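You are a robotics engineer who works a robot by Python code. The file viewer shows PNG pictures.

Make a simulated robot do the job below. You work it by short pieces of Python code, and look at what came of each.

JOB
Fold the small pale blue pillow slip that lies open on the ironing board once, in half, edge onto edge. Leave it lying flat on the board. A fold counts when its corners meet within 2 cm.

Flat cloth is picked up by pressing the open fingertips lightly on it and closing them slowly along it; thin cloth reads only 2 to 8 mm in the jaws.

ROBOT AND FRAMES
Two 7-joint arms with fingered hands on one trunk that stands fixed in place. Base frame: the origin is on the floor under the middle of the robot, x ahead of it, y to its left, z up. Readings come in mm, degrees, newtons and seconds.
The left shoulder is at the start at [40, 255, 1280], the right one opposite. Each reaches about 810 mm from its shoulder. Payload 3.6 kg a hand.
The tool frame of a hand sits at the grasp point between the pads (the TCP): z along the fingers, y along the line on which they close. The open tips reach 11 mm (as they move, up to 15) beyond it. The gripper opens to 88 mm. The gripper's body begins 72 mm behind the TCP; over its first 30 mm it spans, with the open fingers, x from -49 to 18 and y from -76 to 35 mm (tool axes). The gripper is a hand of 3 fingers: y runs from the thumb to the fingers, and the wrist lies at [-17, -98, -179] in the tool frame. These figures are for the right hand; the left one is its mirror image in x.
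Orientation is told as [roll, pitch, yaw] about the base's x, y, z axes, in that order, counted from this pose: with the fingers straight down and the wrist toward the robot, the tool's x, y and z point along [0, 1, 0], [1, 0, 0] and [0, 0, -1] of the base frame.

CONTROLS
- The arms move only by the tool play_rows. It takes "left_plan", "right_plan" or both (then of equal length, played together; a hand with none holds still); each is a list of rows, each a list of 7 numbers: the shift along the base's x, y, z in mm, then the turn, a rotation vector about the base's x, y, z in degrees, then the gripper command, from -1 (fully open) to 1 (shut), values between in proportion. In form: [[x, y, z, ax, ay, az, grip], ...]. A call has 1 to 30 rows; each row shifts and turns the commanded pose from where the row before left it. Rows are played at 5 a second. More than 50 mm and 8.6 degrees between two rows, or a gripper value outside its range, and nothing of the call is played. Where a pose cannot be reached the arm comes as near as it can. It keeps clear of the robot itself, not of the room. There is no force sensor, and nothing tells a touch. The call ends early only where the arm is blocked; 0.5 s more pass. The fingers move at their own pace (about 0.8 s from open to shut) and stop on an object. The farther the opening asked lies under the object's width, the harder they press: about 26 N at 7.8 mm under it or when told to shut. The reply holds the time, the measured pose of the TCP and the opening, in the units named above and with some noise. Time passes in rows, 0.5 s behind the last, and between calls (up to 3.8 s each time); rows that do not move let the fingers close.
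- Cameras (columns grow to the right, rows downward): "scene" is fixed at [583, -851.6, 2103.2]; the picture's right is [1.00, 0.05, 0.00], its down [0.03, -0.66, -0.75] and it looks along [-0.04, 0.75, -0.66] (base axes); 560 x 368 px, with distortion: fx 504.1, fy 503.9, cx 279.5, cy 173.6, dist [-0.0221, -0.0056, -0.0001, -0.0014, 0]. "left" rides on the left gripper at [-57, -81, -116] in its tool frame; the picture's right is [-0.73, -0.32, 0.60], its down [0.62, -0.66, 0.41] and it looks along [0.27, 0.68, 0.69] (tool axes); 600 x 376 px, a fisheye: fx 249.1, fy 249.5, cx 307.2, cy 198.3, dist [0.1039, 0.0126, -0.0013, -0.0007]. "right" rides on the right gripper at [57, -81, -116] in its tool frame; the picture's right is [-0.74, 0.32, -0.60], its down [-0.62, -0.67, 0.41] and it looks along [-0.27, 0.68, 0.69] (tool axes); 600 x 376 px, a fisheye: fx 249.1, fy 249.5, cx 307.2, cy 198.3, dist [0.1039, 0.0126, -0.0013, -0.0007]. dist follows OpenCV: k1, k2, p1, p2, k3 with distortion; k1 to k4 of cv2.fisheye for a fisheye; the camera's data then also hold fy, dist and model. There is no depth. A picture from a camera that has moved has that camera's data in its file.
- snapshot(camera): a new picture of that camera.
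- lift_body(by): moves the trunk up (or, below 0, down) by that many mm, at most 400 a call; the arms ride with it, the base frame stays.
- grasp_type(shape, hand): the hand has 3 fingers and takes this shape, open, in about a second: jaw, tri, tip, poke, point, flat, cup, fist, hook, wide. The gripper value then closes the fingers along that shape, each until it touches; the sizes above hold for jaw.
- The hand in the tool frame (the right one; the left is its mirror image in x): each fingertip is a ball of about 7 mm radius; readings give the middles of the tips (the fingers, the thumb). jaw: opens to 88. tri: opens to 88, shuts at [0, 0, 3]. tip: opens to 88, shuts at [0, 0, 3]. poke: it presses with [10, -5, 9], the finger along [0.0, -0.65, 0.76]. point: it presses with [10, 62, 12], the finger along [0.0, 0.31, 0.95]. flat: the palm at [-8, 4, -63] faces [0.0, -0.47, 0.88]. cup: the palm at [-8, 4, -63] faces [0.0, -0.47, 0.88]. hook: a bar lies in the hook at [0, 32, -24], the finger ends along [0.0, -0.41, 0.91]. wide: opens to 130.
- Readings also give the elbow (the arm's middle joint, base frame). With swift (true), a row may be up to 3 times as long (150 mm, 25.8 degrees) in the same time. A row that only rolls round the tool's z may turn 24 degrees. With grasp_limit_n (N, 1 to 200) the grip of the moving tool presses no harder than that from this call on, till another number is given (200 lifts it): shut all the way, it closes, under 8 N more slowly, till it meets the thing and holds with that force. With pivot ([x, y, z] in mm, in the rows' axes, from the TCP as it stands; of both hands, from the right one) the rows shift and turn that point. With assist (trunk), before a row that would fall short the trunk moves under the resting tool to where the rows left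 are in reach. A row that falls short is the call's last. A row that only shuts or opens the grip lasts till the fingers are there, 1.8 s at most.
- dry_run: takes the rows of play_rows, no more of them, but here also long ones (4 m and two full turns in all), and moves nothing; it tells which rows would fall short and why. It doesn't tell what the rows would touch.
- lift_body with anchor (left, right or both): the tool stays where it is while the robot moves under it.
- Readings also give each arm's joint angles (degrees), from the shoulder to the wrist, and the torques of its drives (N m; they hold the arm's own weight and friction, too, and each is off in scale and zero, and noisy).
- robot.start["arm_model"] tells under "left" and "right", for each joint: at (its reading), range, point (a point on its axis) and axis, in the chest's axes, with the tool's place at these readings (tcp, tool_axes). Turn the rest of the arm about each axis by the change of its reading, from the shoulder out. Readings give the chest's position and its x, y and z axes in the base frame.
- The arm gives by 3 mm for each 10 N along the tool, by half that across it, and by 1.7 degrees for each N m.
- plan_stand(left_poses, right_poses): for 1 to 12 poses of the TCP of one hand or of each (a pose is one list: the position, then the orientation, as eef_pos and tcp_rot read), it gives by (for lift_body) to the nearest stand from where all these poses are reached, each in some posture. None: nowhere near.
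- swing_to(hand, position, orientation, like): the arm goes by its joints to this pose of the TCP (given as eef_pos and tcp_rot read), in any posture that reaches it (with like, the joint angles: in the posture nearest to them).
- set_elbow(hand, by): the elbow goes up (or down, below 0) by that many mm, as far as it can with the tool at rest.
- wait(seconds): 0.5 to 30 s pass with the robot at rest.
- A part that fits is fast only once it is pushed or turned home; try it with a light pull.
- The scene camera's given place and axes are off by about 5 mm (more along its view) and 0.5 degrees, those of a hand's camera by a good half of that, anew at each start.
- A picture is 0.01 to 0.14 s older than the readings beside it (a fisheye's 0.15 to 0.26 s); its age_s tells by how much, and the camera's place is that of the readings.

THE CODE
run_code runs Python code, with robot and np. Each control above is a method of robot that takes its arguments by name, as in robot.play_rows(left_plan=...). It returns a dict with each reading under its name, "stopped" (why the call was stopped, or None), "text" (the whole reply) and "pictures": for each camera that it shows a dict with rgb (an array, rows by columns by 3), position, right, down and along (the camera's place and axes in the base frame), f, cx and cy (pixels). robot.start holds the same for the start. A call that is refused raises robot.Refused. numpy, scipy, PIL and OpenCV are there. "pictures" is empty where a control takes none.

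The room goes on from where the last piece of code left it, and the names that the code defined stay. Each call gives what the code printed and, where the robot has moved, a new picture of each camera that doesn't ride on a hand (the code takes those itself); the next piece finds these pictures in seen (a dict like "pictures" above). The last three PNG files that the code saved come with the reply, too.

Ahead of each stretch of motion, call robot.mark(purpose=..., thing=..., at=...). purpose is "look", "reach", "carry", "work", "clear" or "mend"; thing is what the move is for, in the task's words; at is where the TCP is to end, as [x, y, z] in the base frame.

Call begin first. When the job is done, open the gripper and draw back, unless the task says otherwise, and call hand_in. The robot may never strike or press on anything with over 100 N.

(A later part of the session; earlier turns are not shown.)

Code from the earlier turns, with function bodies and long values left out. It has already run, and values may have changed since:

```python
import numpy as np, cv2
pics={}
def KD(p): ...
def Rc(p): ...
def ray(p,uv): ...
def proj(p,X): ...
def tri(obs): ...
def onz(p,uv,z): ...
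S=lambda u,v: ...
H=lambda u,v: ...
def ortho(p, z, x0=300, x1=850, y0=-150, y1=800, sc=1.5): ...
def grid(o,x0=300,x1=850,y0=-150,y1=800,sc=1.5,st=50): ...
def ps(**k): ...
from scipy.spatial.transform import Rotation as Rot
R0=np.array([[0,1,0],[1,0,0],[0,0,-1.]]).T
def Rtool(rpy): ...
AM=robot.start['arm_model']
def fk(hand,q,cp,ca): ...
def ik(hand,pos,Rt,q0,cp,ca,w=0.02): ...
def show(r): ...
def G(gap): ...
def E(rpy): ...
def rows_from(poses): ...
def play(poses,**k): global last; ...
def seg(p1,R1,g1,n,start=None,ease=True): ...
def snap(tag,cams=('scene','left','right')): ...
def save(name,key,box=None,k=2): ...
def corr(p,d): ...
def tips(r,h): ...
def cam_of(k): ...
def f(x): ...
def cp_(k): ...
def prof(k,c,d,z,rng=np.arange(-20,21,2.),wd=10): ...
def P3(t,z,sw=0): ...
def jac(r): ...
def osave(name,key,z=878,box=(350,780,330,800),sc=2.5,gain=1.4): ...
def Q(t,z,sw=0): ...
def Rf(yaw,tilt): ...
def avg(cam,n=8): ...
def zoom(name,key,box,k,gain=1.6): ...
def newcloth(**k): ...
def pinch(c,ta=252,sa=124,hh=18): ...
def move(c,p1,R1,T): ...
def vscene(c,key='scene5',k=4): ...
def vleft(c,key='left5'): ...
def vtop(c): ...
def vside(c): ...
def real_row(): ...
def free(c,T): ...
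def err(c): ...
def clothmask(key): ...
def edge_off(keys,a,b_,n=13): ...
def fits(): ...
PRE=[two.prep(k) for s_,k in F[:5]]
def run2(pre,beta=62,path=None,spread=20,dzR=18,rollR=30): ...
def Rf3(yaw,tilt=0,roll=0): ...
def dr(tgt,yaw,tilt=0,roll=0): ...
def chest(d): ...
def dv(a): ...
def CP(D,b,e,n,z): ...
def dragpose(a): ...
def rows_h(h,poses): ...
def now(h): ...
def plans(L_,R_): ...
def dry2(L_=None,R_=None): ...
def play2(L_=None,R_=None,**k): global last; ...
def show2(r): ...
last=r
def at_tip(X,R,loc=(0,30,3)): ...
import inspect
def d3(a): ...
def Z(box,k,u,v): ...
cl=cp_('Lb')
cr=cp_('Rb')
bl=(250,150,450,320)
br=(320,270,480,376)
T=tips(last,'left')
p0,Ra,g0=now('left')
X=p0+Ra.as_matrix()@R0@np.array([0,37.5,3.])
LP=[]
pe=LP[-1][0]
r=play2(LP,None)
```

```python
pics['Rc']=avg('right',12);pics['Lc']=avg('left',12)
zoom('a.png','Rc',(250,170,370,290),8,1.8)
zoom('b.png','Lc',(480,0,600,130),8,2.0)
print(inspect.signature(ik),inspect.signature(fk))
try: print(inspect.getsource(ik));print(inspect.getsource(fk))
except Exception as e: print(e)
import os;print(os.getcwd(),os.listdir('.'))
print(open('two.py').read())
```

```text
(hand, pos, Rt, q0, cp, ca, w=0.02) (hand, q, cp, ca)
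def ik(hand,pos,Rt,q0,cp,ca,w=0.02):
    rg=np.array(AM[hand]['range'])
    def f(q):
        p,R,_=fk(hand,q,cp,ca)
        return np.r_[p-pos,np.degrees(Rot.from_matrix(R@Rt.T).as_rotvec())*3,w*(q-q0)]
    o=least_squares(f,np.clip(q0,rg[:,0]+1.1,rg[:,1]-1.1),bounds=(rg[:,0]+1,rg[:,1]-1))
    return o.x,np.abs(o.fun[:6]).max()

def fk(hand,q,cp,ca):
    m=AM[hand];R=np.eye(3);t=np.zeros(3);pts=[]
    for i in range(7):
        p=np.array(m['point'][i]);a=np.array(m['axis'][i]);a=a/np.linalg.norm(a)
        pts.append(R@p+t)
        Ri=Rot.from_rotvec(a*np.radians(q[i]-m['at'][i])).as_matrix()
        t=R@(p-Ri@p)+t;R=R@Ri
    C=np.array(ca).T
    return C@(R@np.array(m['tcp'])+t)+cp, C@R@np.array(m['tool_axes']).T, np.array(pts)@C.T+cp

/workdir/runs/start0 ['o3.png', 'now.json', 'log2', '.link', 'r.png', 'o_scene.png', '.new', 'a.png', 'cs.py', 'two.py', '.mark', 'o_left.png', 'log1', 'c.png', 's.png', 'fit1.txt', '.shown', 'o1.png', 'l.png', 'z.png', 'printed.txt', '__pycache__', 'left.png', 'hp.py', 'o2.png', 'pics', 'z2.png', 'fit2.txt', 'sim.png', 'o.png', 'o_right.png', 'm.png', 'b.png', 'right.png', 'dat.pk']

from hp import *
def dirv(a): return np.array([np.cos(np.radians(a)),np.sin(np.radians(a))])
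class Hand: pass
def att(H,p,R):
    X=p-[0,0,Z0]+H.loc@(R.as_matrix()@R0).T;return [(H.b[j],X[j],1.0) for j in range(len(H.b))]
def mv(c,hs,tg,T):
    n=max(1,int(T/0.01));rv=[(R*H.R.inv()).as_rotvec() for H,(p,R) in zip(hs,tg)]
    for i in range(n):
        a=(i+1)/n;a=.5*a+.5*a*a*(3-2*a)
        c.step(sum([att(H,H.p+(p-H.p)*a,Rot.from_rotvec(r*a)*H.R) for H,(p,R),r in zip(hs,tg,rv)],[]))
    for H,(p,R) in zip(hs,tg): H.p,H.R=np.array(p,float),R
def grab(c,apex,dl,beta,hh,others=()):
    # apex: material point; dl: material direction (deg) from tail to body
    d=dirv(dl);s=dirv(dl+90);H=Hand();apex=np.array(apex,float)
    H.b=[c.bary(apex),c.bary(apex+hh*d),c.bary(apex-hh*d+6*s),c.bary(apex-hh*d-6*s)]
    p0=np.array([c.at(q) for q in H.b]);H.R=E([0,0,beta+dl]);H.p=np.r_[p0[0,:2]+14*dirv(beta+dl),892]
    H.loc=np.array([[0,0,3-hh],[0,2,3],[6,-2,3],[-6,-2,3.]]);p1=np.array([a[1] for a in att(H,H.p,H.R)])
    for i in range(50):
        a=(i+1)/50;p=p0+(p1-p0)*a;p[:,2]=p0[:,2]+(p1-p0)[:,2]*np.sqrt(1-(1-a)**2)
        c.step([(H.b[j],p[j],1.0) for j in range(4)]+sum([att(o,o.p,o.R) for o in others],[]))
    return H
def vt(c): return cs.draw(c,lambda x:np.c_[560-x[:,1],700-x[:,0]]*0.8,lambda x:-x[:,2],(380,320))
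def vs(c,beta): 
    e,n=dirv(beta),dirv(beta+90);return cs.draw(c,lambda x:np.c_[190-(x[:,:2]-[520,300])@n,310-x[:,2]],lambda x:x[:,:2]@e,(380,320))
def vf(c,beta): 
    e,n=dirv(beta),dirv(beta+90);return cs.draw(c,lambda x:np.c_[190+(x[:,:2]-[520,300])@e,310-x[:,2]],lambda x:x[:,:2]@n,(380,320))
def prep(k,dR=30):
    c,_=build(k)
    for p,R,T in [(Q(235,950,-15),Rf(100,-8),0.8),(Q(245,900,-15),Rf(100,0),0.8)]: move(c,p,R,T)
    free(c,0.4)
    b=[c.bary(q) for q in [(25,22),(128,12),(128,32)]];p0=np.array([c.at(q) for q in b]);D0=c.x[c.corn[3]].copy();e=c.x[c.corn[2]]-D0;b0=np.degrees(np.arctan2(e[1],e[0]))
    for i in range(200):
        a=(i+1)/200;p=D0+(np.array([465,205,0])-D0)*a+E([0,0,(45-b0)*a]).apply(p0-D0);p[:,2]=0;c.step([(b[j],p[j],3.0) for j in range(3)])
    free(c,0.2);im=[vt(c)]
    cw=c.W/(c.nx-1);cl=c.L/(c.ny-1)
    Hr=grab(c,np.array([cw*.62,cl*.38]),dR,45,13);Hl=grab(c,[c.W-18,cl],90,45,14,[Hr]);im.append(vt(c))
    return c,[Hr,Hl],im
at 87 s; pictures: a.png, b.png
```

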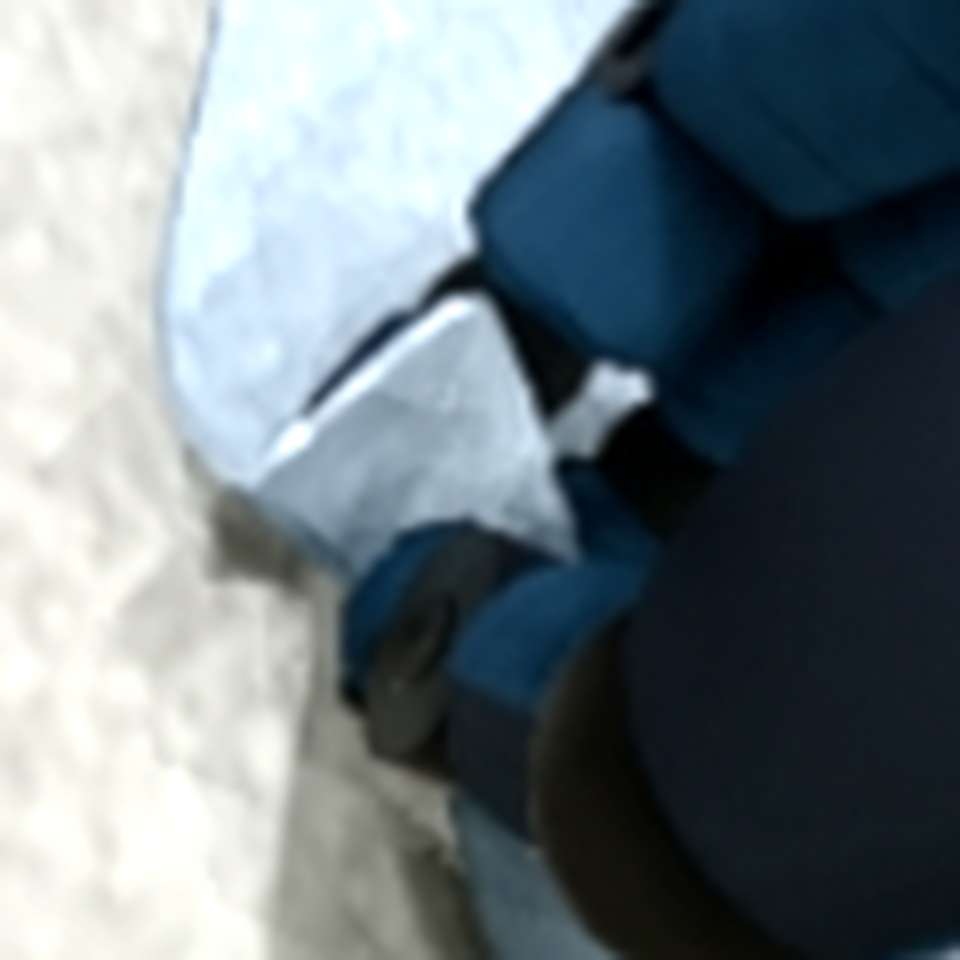

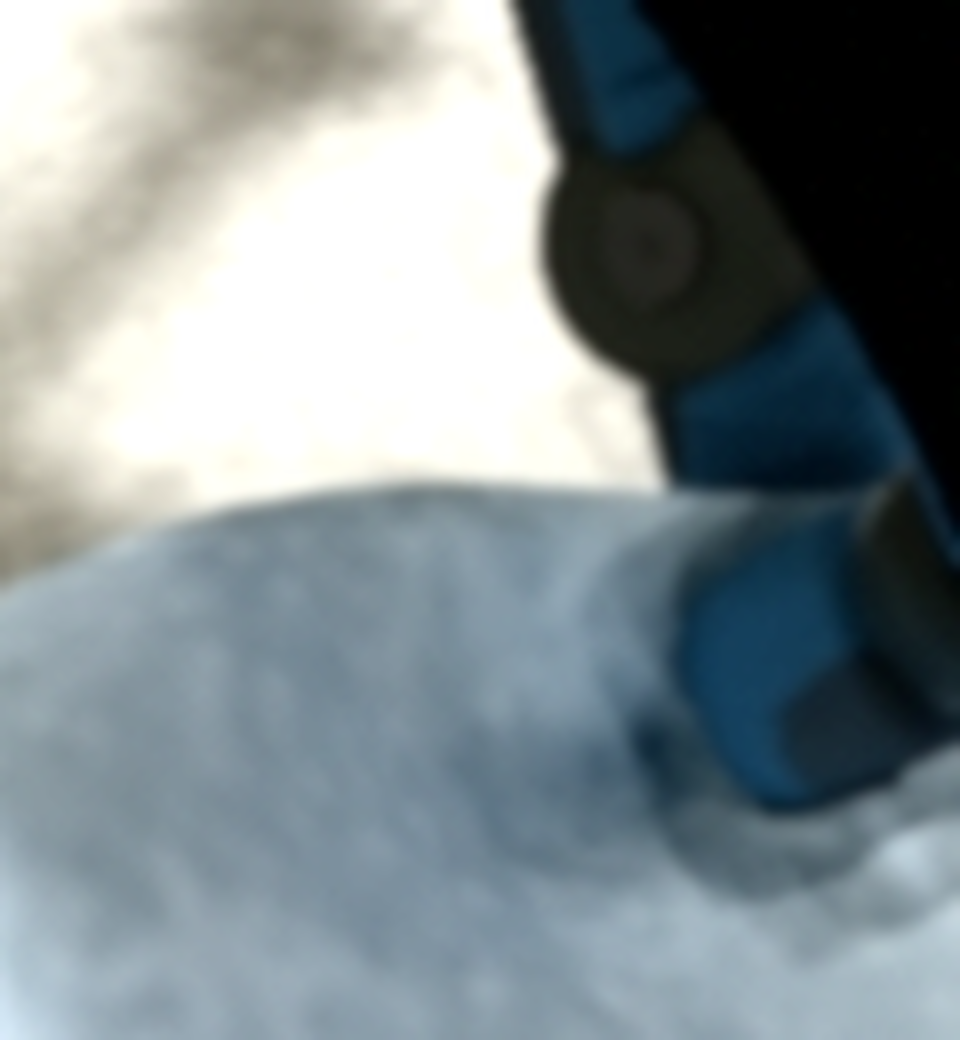

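```python
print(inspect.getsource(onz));
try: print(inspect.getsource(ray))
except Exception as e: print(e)
def ontool(cam,uv,h,r,y=0):
    P=np.array(r[h+'_eef_pos']);Rt=Rtool(r[h+'_tcp_rot'])
    a=onz(cam,uv,700.);b=onz(cam,uv,800.)
    a=Rt.T@(a-P);b=Rt.T@(b-P);s=(y-a[1])/(b[1]-a[1]);return a+s*(b-a)
cr=cp_('Rc');cl=cp_('Lc')
b=(250,170,370,290)
for nm,uv in [('tip',(470,295)),('left',(250,490)),('right',(580,560)),('leftlow',(350,580))]:
    print(nm,[ontool(cr,Z(b,8,*uv),'right',last,y).round(0) for y in (-4,0,4)])
b=(250,150,450,320)
for nm,uv in [('tip',(235,445)),('e',(350,495)),('e2',(440,505)),('e3',(520,460))]:
    print(nm,[ontool(cl,Z(b,6,*uv),'left',last,y).round(0) for y in (-4,0,4)])
print(AM['right']['range'],AM['left']['range'])
print([k for k in last.keys()])
print(last['right_fingertips'],last['left_fingertips'])
```

```text
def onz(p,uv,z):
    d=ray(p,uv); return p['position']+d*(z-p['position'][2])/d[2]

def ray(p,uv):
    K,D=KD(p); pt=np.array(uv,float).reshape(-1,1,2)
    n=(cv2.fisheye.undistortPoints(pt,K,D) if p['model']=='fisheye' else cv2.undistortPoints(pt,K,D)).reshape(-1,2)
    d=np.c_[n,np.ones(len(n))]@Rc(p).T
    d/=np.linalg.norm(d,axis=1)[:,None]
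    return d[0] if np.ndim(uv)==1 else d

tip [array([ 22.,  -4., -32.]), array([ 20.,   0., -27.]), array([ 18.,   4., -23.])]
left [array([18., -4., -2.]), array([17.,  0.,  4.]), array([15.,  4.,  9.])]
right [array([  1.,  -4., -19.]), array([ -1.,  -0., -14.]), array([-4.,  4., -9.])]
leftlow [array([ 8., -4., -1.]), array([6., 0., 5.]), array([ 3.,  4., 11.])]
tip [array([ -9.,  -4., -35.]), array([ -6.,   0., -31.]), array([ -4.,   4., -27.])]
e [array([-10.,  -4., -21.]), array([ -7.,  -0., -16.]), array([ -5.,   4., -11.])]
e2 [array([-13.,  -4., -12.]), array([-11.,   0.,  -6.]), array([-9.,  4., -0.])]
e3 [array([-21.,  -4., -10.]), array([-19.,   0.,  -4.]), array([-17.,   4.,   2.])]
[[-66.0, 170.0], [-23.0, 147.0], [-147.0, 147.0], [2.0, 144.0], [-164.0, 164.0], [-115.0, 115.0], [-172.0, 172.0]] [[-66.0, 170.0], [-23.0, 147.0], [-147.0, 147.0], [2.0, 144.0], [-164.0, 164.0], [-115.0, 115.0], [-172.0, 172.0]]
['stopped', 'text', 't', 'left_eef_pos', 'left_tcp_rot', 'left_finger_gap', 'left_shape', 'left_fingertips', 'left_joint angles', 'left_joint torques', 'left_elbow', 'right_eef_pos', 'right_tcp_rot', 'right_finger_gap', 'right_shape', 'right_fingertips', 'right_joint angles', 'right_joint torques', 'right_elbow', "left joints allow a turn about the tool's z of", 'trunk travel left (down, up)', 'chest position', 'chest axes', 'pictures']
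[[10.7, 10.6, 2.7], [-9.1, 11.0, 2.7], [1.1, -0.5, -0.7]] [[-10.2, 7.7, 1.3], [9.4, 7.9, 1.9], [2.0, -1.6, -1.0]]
at 87 s; pictures: none, as the robot has not moved
```

```python
cpos=np.array(last['chest position']);cax=last['chest axes']
qR=np.array(last['right_joint angles']);qL=np.array(last['left_joint angles'])
print(fk('right',qR,cpos,cax)[0],fk('left',qL,cpos,cax)[0],last['trunk travel left (down, up)'])
def RT(R): return R.as_matrix()@R0
import time;t0=time.time()
for (yaw,tl,rl,z) in [(115,0,-15,892),(115,-15,-15,892),(115,-15,-30,892),(100,-15,-25,892),(115,-10,-30,1180),(100,-10,-30,1180)]:
    out=[]
    for x in (480,510,540,570):
        q=qR.copy();ym=None
        for y in range(120,380,20):
            q,e=ik('right',np.array([x,y,z]),RT(Rf3(yaw,tl,rl)),q,cpos,cax)
            if e<1.0: ym=y;qq=q.round(0)
        out.append((x,ym))
    print(yaw,tl,rl,z,out,qq)
print(time.time()-t0)
```

```text
[449.80544877 265.47128739 894.70941085] [600.16703202 362.01200766 892.74455872] [-248.0, 509.0]
115 0 -15 892 [(480, 240), (510, 220), (540, 200), (570, 180)] [ 94. -22. -81.  25. 109. -65. -81.]
115 -15 -15 892 [(480, 260), (510, 240), (540, 220), (570, 180)] [ 88. -17. -72.  29. 115. -63. -87.]
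115 -15 -30 892 [(480, 300), (510, 280), (540, 280), (570, 240)] [ 85. -18. -74.  38. 107. -45. -86.]
100 -15 -25 892 [(480, 300), (510, 300), (540, 280), (570, 260)] [ 87. -20. -81.  41.  96. -36. -58.]
115 -10 -30 1180 [(480, 260), (510, 260), (540, 220), (570, 200)] [123. -22. -76.  19. 127. -69. -78.]
100 -10 -30 1180 [(480, 280), (510, 260), (540, 240), (570, 220)] [121. -19. -72.  35. 105. -59. -51.]
49.11965584754944
at 87 s; pictures: none, as the robot has not moved
```

```python
def pose2(beta,D,t,zR,zL,oR,oL,sR=17,sL=229,tR=0,tL=0):
    e=d3(beta);n=d3(beta+90);D=np.r_[D,0.]
    pR=D+(t+tR)*n+sR*e+[0,0,zR];pL=D+(t+tL)*n+sL*e+[0,0,zL]
    return (pL,Rf3(*oL),1.),(pR,Rf3(*oR),1.)
def trypath(beta,D,keys):
    LP=[];RP=[]
    for k in keys:
        a,b=pose2(beta,D,*k);LP.append(a);RP.append(b)
    print(beta,D);print([tuple(q[0].round()) for q in RP]);dry2(LP,RP)
for beta,D in [(57,(535,215)),(60,(535,190))]:
    yl=beta-90
    trypath(beta,D,[(-20,1178,1175,(102,-10,-30),(yl,-30,0)),(70,1130,1127,(102,-10,-30),(yl,-30,0)),(150,1080,1077,(102,-10,-30),(yl,-25,0)),(205,1000,997,(102,-10,-30),(yl,-15,0)),(85,985,982,(102,-15,-28),(yl,0,0)),(30,895,892,(105,-15,-22),(yl,15,0))])
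```

```text
57 (535, 215)
[(np.float64(561.0), np.float64(218.0), np.float64(1178.0)), (np.float64(486.0), np.float64(267.0), np.float64(1130.0)), (np.float64(418.0), np.float64(311.0), np.float64(1080.0)), (np.float64(372.0), np.float64(341.0), np.float64(1000.0)), (np.float64(473.0), np.float64(276.0), np.float64(985.0)), (np.float64(519.0), np.float64(246.0), np.float64(895.0))]
right hand would fall short: row 4 (row 4: joint 2 at its end (1 is at the shoulder); short by 53.0 mm and 0.0 degrees; another posture of the arm reaches the last pose; with assist the robot looks for a place from which the rows are in reach)
left fingertips at the last pose, as now bent (base frame): [[634.0, 411.0, 892.0], [645.0, 427.0, 892.0], [634.0, 425.0, 897.0]]
right fingertips at the last pose, as now bent (base frame): [[510.0, 256.0, 892.0], [528.0, 259.0, 899.0], [520.0, 245.0, 895.0]]
60 (535, 190)
[(np.float64(561.0), np.float64(195.0), np.float64(1178.0)), (np.float64(483.0), np.float64(240.0), np.float64(1130.0)), (np.float64(414.0), np.float64(280.0), np.float64(1080.0)), (np.float64(366.0), np.float64(307.0), np.float64(1000.0)), (np.float64(470.0), np.float64(247.0), np.float64(985.0)), (np.float64(518.0), np.float64(220.0), np.float64(895.0))]
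every row is in reach
left fingertips at the last pose, as now bent (base frame): [[623.0, 391.0, 892.0], [633.0, 408.0, 892.0], [623.0, 405.0, 897.0]]
right fingertips at the last pose, as now bent (base frame): [[508.0, 230.0, 892.0], [527.0, 233.0, 899.0], [518.0, 219.0, 895.0]]
at 87 s; pictures: scene
```

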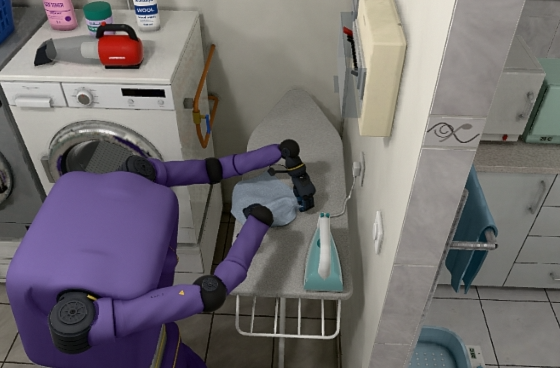

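```python
beta=60;Dp=(542,190)
Lk,Rk=pose2(beta,Dp,-15,1183,1180,(102,-10,-30),(-30,-28,0),sR=22,sL=217)
def arc(h,tg,n):
    p0,Ra,g0=now(h);rv=(tg[1]*Ra.inv()).as_rotvec();out=[]
    for i in range(1,n+1):
        a=i/n;s=0.35*a+0.65*(3*a*a-2*a**3)
        sxy=s**1.4
        p=p0+(tg[0]-p0)*[sxy,sxy,s]
        out.append((p,Rot.from_rotvec(rv*s**1.2)*Ra,1.))
    return out
LP=arc('left',Lk,17);RP=arc('right',Rk,17)
print([round(np.linalg.norm(a[0]-b[0])) for a,b in zip(LP,RP)])
res=robot.dry_run(**plans(LP,RP))['text'];print(res)
if res.startswith('every row'):
    robot.mark(purpose='carry',thing='pillow slip, by two corners',at=list(Lk[0].round()))
    r=play2(LP,RP);show2(r)
    snap('_h1')
    save('a.png','left_h1',(0,0,600,376),2);save('b.png','right_h1',(0,0,600,376),2);zoom('c.png','scene_h1',(200,80,400,300),5,1.2)
```

```text
[180, 180, 180, 180, 180, 180, 180, 181, 181, 183, 184, 186, 188, 190, 192, 194, 195]
every row is in reach
left fingertips at the last pose, as now bent (base frame): [[664.0, 357.0, 1186.0], [674.0, 374.0, 1186.0], [662.0, 372.0, 1184.0]]
right fingertips at the last pose, as now bent (base frame): [[558.0, 212.0, 1178.0], [575.0, 214.0, 1188.0], [567.0, 201.0, 1184.0]]
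t 90.8 stopped None chest [73.7, 1.4, 1104.5]
left [663.0, 369.2, 1184.8] cmd [ 663.5  370.4 1180. ] [0.0, -28.1, -29.9] gap 2.1 elbow [339.6, 440.1, 1074.8]
   q [87.6, 37.5, -11.9, 72.6, 66.1, -85.6, -17.7] tq [13.58, 3.65, 2.85, 1.83, -0.72, 0.72, -0.12]
right [567.2, 202.1, 1184.1] cmd [ 566.   201.6 1183. ] [-29.7, -10.1, 102.3] gap 4.1 elbow [359.2, -157.5, 1228.5]
   q [124.9, -12.9, -81.3, 42.8, 117.8, -55.7, -52.0] tq [18.37, 2.77, 4.68, -1.61, -0.02, 0.09, 0.02]
at 91 s; pictures: scene, a.png, b.png, c.png
```

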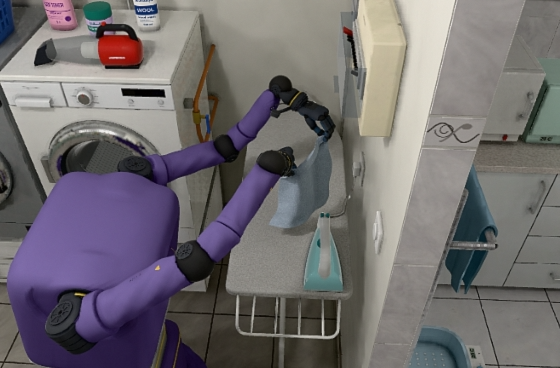

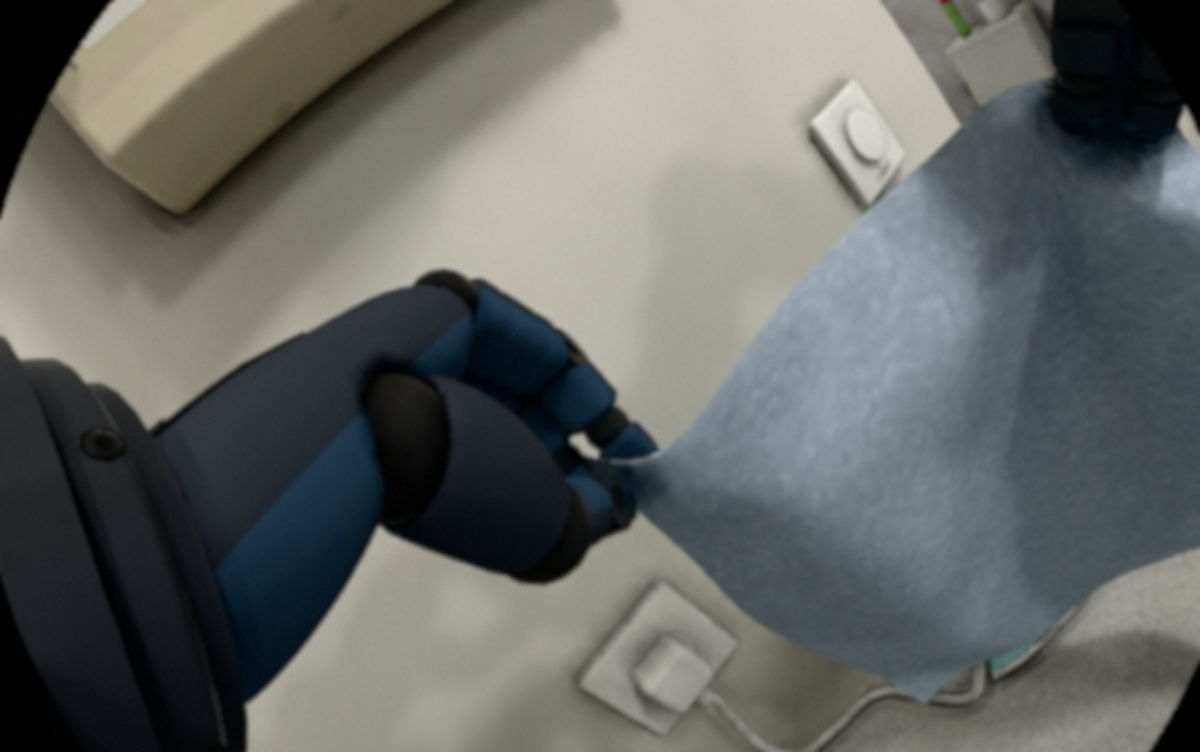

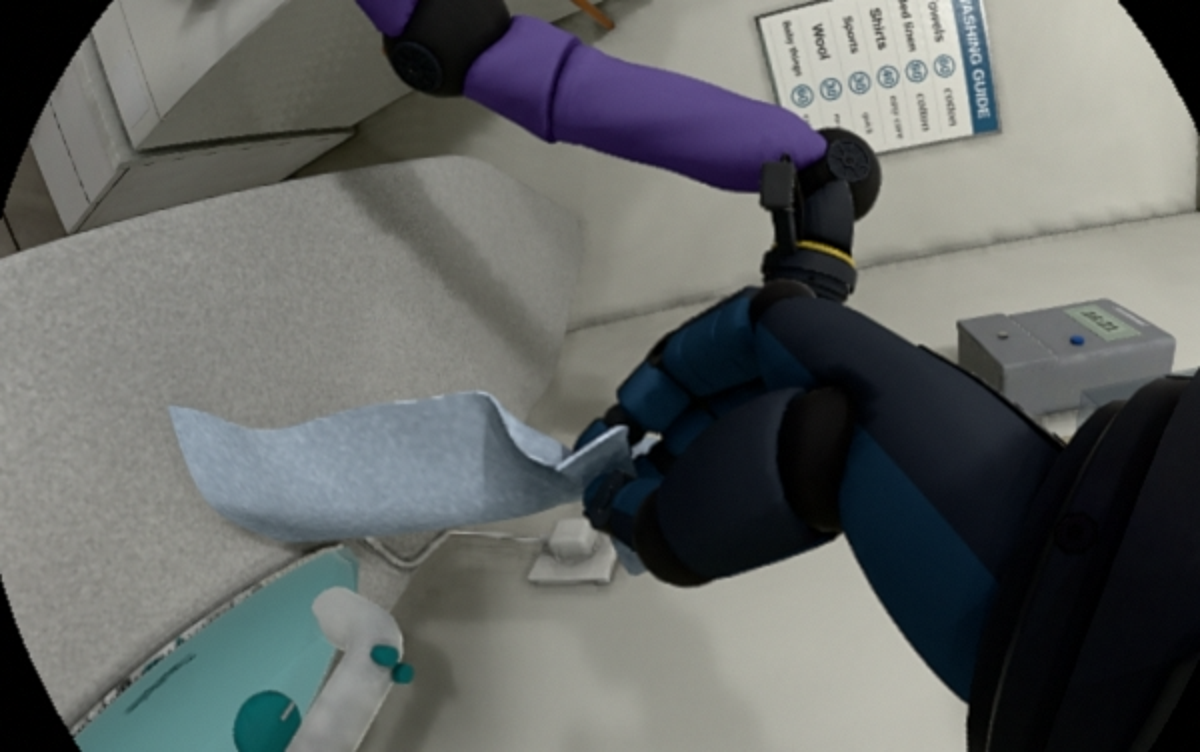

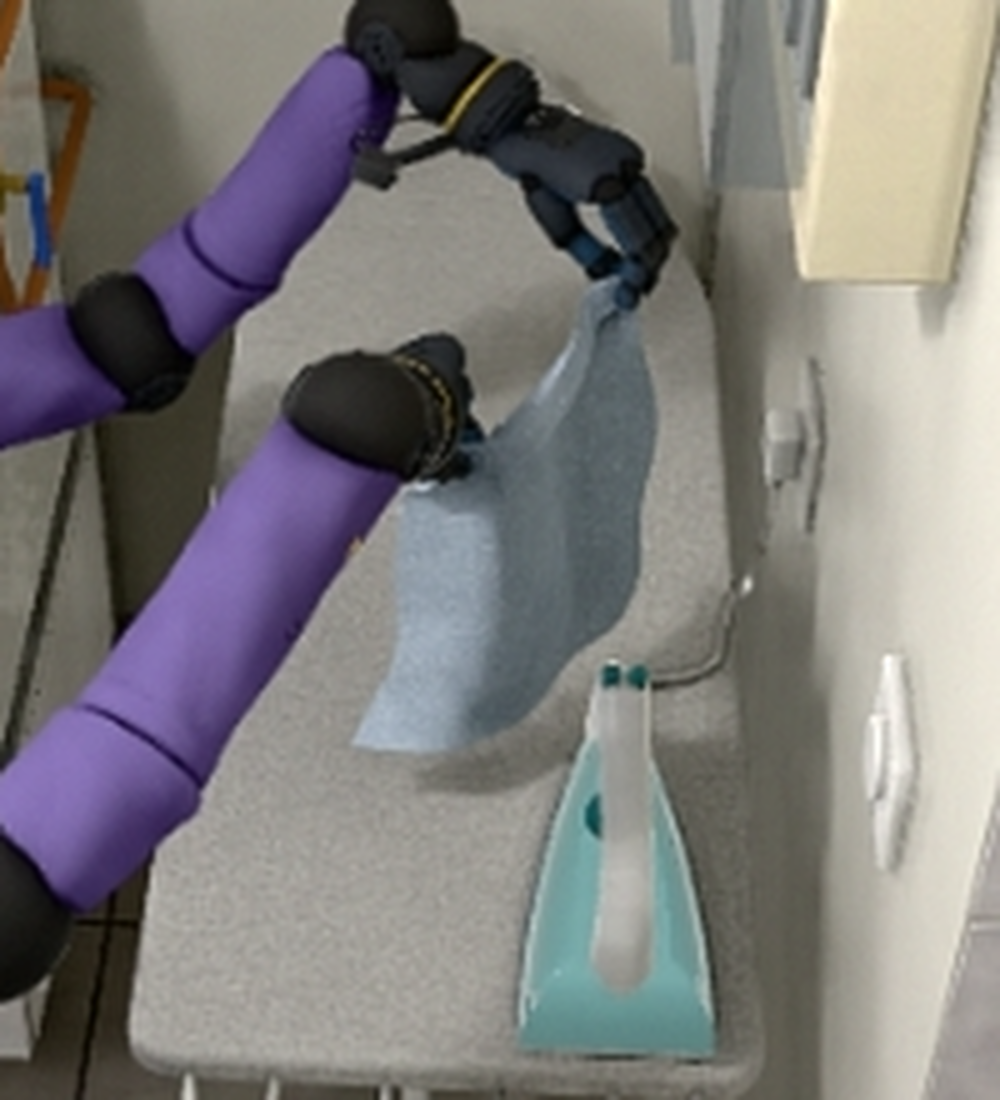

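```python
for c,k in (('left','Lh'),('right','Rh'),('scene','Sh')): pics[k]=avg(c,8)
cl,cr,cs_=cp_('Lh'),cp_('Rh'),cp_('Sh')
bs=(200,80,400,300)
A=tri([(cr,H(169,406)),(cs_,Z(bs,5,353,744))]);print('A',A)
for uv in [(612,628),(625,610),(635,585)]:
    print('B',tri([(cl,H(925,702)),(cs_,Z(bs,5,*uv))]))
print('side kink',tri([(cr,H(487,393)),(cs_,Z(bs,5,400,490))]))
zoom('a.png','Rh',(220,170,370,300),7,1.6)
zoom('b.png','Lh',(270,170,400,290),7,2.0)
zoom('c.png','Sh',(260,120,350,240),9,1.4)
print(last['right_fingertips'],last['left_fingertips'])
```

```text
A (array([499.1, 227.6, 918.8]), array([5.5, 5.5]))
B (array([670.9, 338.4, 928. ]), array([14.6, 14.6]))
B (array([673.2, 341.5, 937.4]), array([8., 8.]))
B (array([672.9, 345.1, 952.4]), array([1.3, 1.3]))
side kink (array([ 525.2,  198.1, 1160.3]), array([0.1, 0.1]))
[[10.1, 12.3, 4.0], [-9.7, 11.5, 3.6], [1.0, -0.7, -0.1]] [[-10.5, 6.9, 2.7], [10.0, 6.7, 3.1], [1.7, -0.6, -0.9]]
at 94 s; pictures: a.png, b.png, c.png
```

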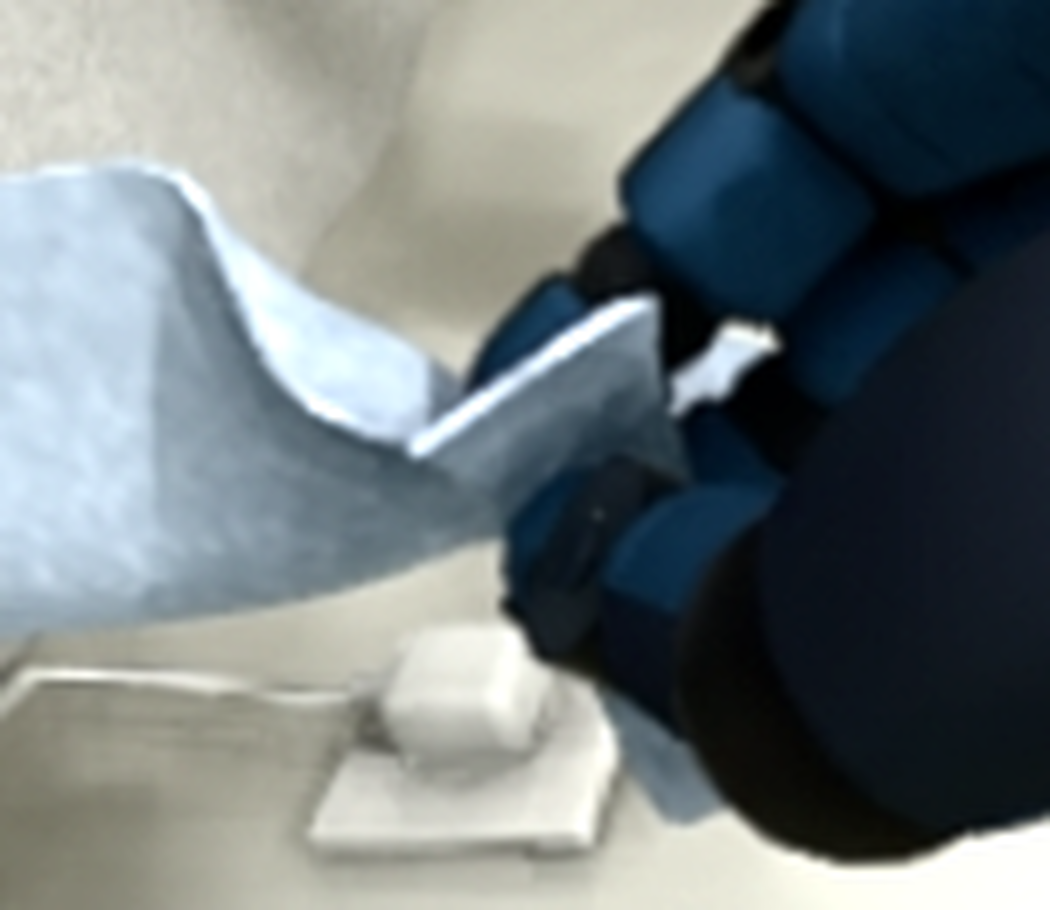

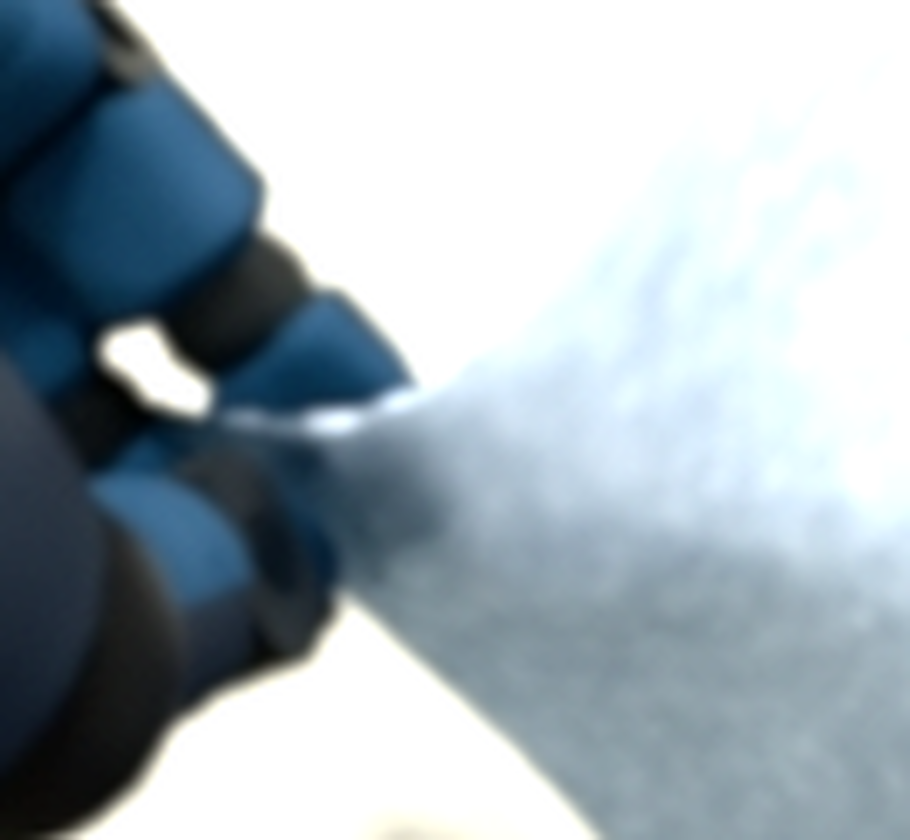

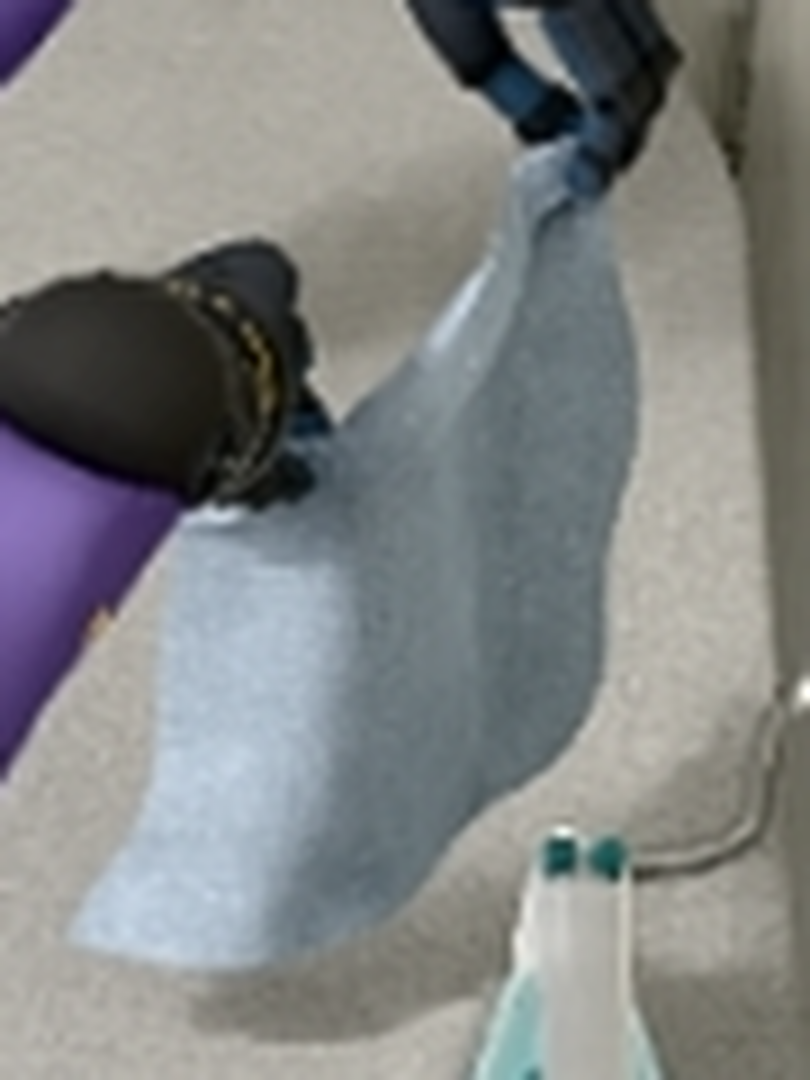

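```python
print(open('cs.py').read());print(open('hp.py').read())
print(PRE if isinstance(PRE,str) else type(PRE))
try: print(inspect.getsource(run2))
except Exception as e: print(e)
print(os.cpu_count())
zoom('a.png','Rh',(60,160,330,300),4,1.4)
zoom('b.png','Lh',(300,20,600,376),3,1.6)
```

```text
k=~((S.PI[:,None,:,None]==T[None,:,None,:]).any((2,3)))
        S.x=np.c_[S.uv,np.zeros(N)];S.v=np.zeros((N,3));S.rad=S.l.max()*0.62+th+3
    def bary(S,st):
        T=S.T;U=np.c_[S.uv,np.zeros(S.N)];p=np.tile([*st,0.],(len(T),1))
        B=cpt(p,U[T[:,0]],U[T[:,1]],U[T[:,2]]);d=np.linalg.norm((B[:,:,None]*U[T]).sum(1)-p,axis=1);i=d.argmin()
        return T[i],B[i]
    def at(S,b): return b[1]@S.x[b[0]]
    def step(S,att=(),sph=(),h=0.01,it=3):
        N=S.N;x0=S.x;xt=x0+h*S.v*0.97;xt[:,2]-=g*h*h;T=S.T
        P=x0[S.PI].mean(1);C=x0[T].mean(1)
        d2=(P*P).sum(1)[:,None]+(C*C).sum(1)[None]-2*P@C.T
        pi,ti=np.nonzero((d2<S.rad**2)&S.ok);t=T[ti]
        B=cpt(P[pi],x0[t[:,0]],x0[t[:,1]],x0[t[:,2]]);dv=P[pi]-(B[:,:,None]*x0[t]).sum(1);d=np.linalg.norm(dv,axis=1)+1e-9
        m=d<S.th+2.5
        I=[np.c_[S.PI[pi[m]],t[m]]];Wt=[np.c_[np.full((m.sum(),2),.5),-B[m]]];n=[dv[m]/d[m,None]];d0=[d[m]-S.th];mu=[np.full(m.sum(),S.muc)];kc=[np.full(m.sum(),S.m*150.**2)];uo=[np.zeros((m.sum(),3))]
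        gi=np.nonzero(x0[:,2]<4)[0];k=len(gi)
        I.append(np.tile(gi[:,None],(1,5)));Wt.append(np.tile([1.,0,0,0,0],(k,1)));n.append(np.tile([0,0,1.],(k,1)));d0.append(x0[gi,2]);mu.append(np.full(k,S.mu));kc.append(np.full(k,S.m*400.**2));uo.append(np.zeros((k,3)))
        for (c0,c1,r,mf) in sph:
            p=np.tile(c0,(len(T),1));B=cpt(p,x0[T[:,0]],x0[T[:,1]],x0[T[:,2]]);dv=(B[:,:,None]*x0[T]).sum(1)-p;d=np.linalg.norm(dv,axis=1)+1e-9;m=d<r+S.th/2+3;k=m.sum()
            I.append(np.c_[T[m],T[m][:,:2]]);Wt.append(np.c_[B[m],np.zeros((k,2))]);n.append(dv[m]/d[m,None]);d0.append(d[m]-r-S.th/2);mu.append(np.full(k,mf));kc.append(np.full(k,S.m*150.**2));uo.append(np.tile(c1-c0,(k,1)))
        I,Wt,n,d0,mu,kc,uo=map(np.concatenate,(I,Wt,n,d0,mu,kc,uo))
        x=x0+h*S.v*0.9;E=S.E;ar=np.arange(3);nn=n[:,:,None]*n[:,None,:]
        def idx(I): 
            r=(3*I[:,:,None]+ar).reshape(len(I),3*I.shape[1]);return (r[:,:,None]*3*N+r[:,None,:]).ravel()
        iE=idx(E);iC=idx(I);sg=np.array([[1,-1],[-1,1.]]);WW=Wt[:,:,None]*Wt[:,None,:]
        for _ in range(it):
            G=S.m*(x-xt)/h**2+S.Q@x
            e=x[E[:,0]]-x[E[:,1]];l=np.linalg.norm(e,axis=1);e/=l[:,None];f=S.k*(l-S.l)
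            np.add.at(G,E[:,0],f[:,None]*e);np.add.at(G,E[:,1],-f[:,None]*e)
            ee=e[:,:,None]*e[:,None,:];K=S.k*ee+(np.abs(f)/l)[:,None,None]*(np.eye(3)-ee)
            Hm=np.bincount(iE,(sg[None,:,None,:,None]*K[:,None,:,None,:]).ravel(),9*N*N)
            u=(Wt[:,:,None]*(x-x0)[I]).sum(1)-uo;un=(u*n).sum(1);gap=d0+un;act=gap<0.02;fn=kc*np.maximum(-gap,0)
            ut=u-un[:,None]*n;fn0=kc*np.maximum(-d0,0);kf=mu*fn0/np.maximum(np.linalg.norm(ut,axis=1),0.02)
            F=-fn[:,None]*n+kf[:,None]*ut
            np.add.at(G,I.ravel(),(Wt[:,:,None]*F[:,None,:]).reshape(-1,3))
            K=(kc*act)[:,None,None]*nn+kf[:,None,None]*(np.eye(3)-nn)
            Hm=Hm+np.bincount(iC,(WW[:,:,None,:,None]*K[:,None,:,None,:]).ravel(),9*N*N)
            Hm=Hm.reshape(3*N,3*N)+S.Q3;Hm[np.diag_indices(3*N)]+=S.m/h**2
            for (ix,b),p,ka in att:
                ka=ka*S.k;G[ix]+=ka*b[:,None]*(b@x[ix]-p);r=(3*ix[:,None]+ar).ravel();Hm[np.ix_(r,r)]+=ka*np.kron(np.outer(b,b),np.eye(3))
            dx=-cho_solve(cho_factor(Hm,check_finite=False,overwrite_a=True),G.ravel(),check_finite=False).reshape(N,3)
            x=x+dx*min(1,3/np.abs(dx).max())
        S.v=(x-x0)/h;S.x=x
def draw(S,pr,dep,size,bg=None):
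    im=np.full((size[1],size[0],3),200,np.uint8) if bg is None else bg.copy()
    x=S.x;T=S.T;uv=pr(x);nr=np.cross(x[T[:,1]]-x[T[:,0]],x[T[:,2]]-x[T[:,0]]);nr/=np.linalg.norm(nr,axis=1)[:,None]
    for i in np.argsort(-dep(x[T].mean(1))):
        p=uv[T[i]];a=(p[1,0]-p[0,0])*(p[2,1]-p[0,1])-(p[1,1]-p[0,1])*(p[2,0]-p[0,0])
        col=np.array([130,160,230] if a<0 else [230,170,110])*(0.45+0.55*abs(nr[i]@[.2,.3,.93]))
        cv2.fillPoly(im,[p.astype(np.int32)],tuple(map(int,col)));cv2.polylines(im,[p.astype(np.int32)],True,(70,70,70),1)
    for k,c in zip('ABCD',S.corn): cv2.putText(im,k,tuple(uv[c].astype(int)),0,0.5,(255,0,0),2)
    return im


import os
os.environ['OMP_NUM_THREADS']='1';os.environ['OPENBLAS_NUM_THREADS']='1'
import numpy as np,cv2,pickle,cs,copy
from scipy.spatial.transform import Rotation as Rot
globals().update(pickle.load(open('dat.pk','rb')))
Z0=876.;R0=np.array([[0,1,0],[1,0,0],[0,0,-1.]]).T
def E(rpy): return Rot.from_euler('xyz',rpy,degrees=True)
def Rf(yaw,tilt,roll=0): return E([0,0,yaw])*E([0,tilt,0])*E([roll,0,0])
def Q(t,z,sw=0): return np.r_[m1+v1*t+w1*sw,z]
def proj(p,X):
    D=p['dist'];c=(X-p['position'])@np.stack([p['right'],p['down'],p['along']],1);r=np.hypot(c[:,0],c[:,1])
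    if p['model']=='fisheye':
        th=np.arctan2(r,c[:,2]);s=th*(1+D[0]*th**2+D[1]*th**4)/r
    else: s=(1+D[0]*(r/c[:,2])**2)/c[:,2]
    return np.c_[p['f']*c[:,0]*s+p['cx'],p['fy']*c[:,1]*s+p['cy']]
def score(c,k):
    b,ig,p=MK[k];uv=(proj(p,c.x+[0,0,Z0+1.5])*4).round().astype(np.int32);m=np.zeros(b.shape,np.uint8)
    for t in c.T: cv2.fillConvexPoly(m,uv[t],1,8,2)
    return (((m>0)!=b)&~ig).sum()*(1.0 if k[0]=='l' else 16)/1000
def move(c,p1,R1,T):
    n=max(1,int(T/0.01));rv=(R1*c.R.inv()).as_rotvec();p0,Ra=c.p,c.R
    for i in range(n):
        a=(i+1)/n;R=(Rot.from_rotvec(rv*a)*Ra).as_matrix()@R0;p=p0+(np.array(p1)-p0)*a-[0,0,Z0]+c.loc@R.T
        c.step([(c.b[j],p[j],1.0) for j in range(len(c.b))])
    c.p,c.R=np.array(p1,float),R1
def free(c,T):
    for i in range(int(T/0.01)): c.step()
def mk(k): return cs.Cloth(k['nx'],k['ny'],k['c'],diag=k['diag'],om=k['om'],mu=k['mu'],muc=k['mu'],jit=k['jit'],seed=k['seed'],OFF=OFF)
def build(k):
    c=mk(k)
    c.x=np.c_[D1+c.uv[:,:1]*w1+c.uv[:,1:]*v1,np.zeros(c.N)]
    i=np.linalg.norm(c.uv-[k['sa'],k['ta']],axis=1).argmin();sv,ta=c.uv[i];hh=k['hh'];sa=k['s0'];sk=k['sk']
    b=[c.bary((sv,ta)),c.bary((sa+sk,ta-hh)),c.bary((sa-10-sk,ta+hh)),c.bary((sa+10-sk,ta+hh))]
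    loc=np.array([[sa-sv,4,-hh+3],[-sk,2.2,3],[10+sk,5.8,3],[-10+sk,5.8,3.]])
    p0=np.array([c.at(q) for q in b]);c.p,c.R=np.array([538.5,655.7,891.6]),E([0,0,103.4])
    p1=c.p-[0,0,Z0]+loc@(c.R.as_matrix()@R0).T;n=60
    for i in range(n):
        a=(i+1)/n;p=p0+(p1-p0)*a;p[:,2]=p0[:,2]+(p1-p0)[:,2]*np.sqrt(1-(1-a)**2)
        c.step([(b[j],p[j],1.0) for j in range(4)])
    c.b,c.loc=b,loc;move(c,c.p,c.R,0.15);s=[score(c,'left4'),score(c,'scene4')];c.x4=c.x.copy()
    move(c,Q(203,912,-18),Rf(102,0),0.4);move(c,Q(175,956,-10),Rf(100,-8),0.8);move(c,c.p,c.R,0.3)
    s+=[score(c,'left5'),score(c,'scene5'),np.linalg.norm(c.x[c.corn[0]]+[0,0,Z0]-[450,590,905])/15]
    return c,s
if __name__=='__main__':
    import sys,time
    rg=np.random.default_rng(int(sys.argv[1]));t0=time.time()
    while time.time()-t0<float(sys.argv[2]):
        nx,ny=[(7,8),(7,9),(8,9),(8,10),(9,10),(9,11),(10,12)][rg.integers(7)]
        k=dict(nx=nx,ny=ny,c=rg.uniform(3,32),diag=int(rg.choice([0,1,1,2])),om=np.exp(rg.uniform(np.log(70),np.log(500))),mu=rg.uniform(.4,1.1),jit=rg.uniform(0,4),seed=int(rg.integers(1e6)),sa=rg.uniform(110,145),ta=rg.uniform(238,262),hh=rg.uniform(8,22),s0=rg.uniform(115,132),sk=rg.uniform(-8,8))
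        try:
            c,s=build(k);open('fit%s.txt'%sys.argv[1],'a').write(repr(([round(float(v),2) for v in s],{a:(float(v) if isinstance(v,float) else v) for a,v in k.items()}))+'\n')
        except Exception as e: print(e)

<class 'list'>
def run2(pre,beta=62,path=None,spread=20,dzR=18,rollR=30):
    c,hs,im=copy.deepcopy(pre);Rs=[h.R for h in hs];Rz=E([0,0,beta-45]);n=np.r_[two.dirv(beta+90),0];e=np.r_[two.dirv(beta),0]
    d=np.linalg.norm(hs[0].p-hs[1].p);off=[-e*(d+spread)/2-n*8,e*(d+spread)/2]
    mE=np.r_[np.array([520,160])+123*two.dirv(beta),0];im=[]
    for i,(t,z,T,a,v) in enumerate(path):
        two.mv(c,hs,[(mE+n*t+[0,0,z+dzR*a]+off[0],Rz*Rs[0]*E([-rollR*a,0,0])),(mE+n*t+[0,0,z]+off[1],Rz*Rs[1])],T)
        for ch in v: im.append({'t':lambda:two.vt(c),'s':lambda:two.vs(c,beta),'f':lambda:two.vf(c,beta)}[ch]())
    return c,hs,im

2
at 94 s; pictures: a.png, b.png
```

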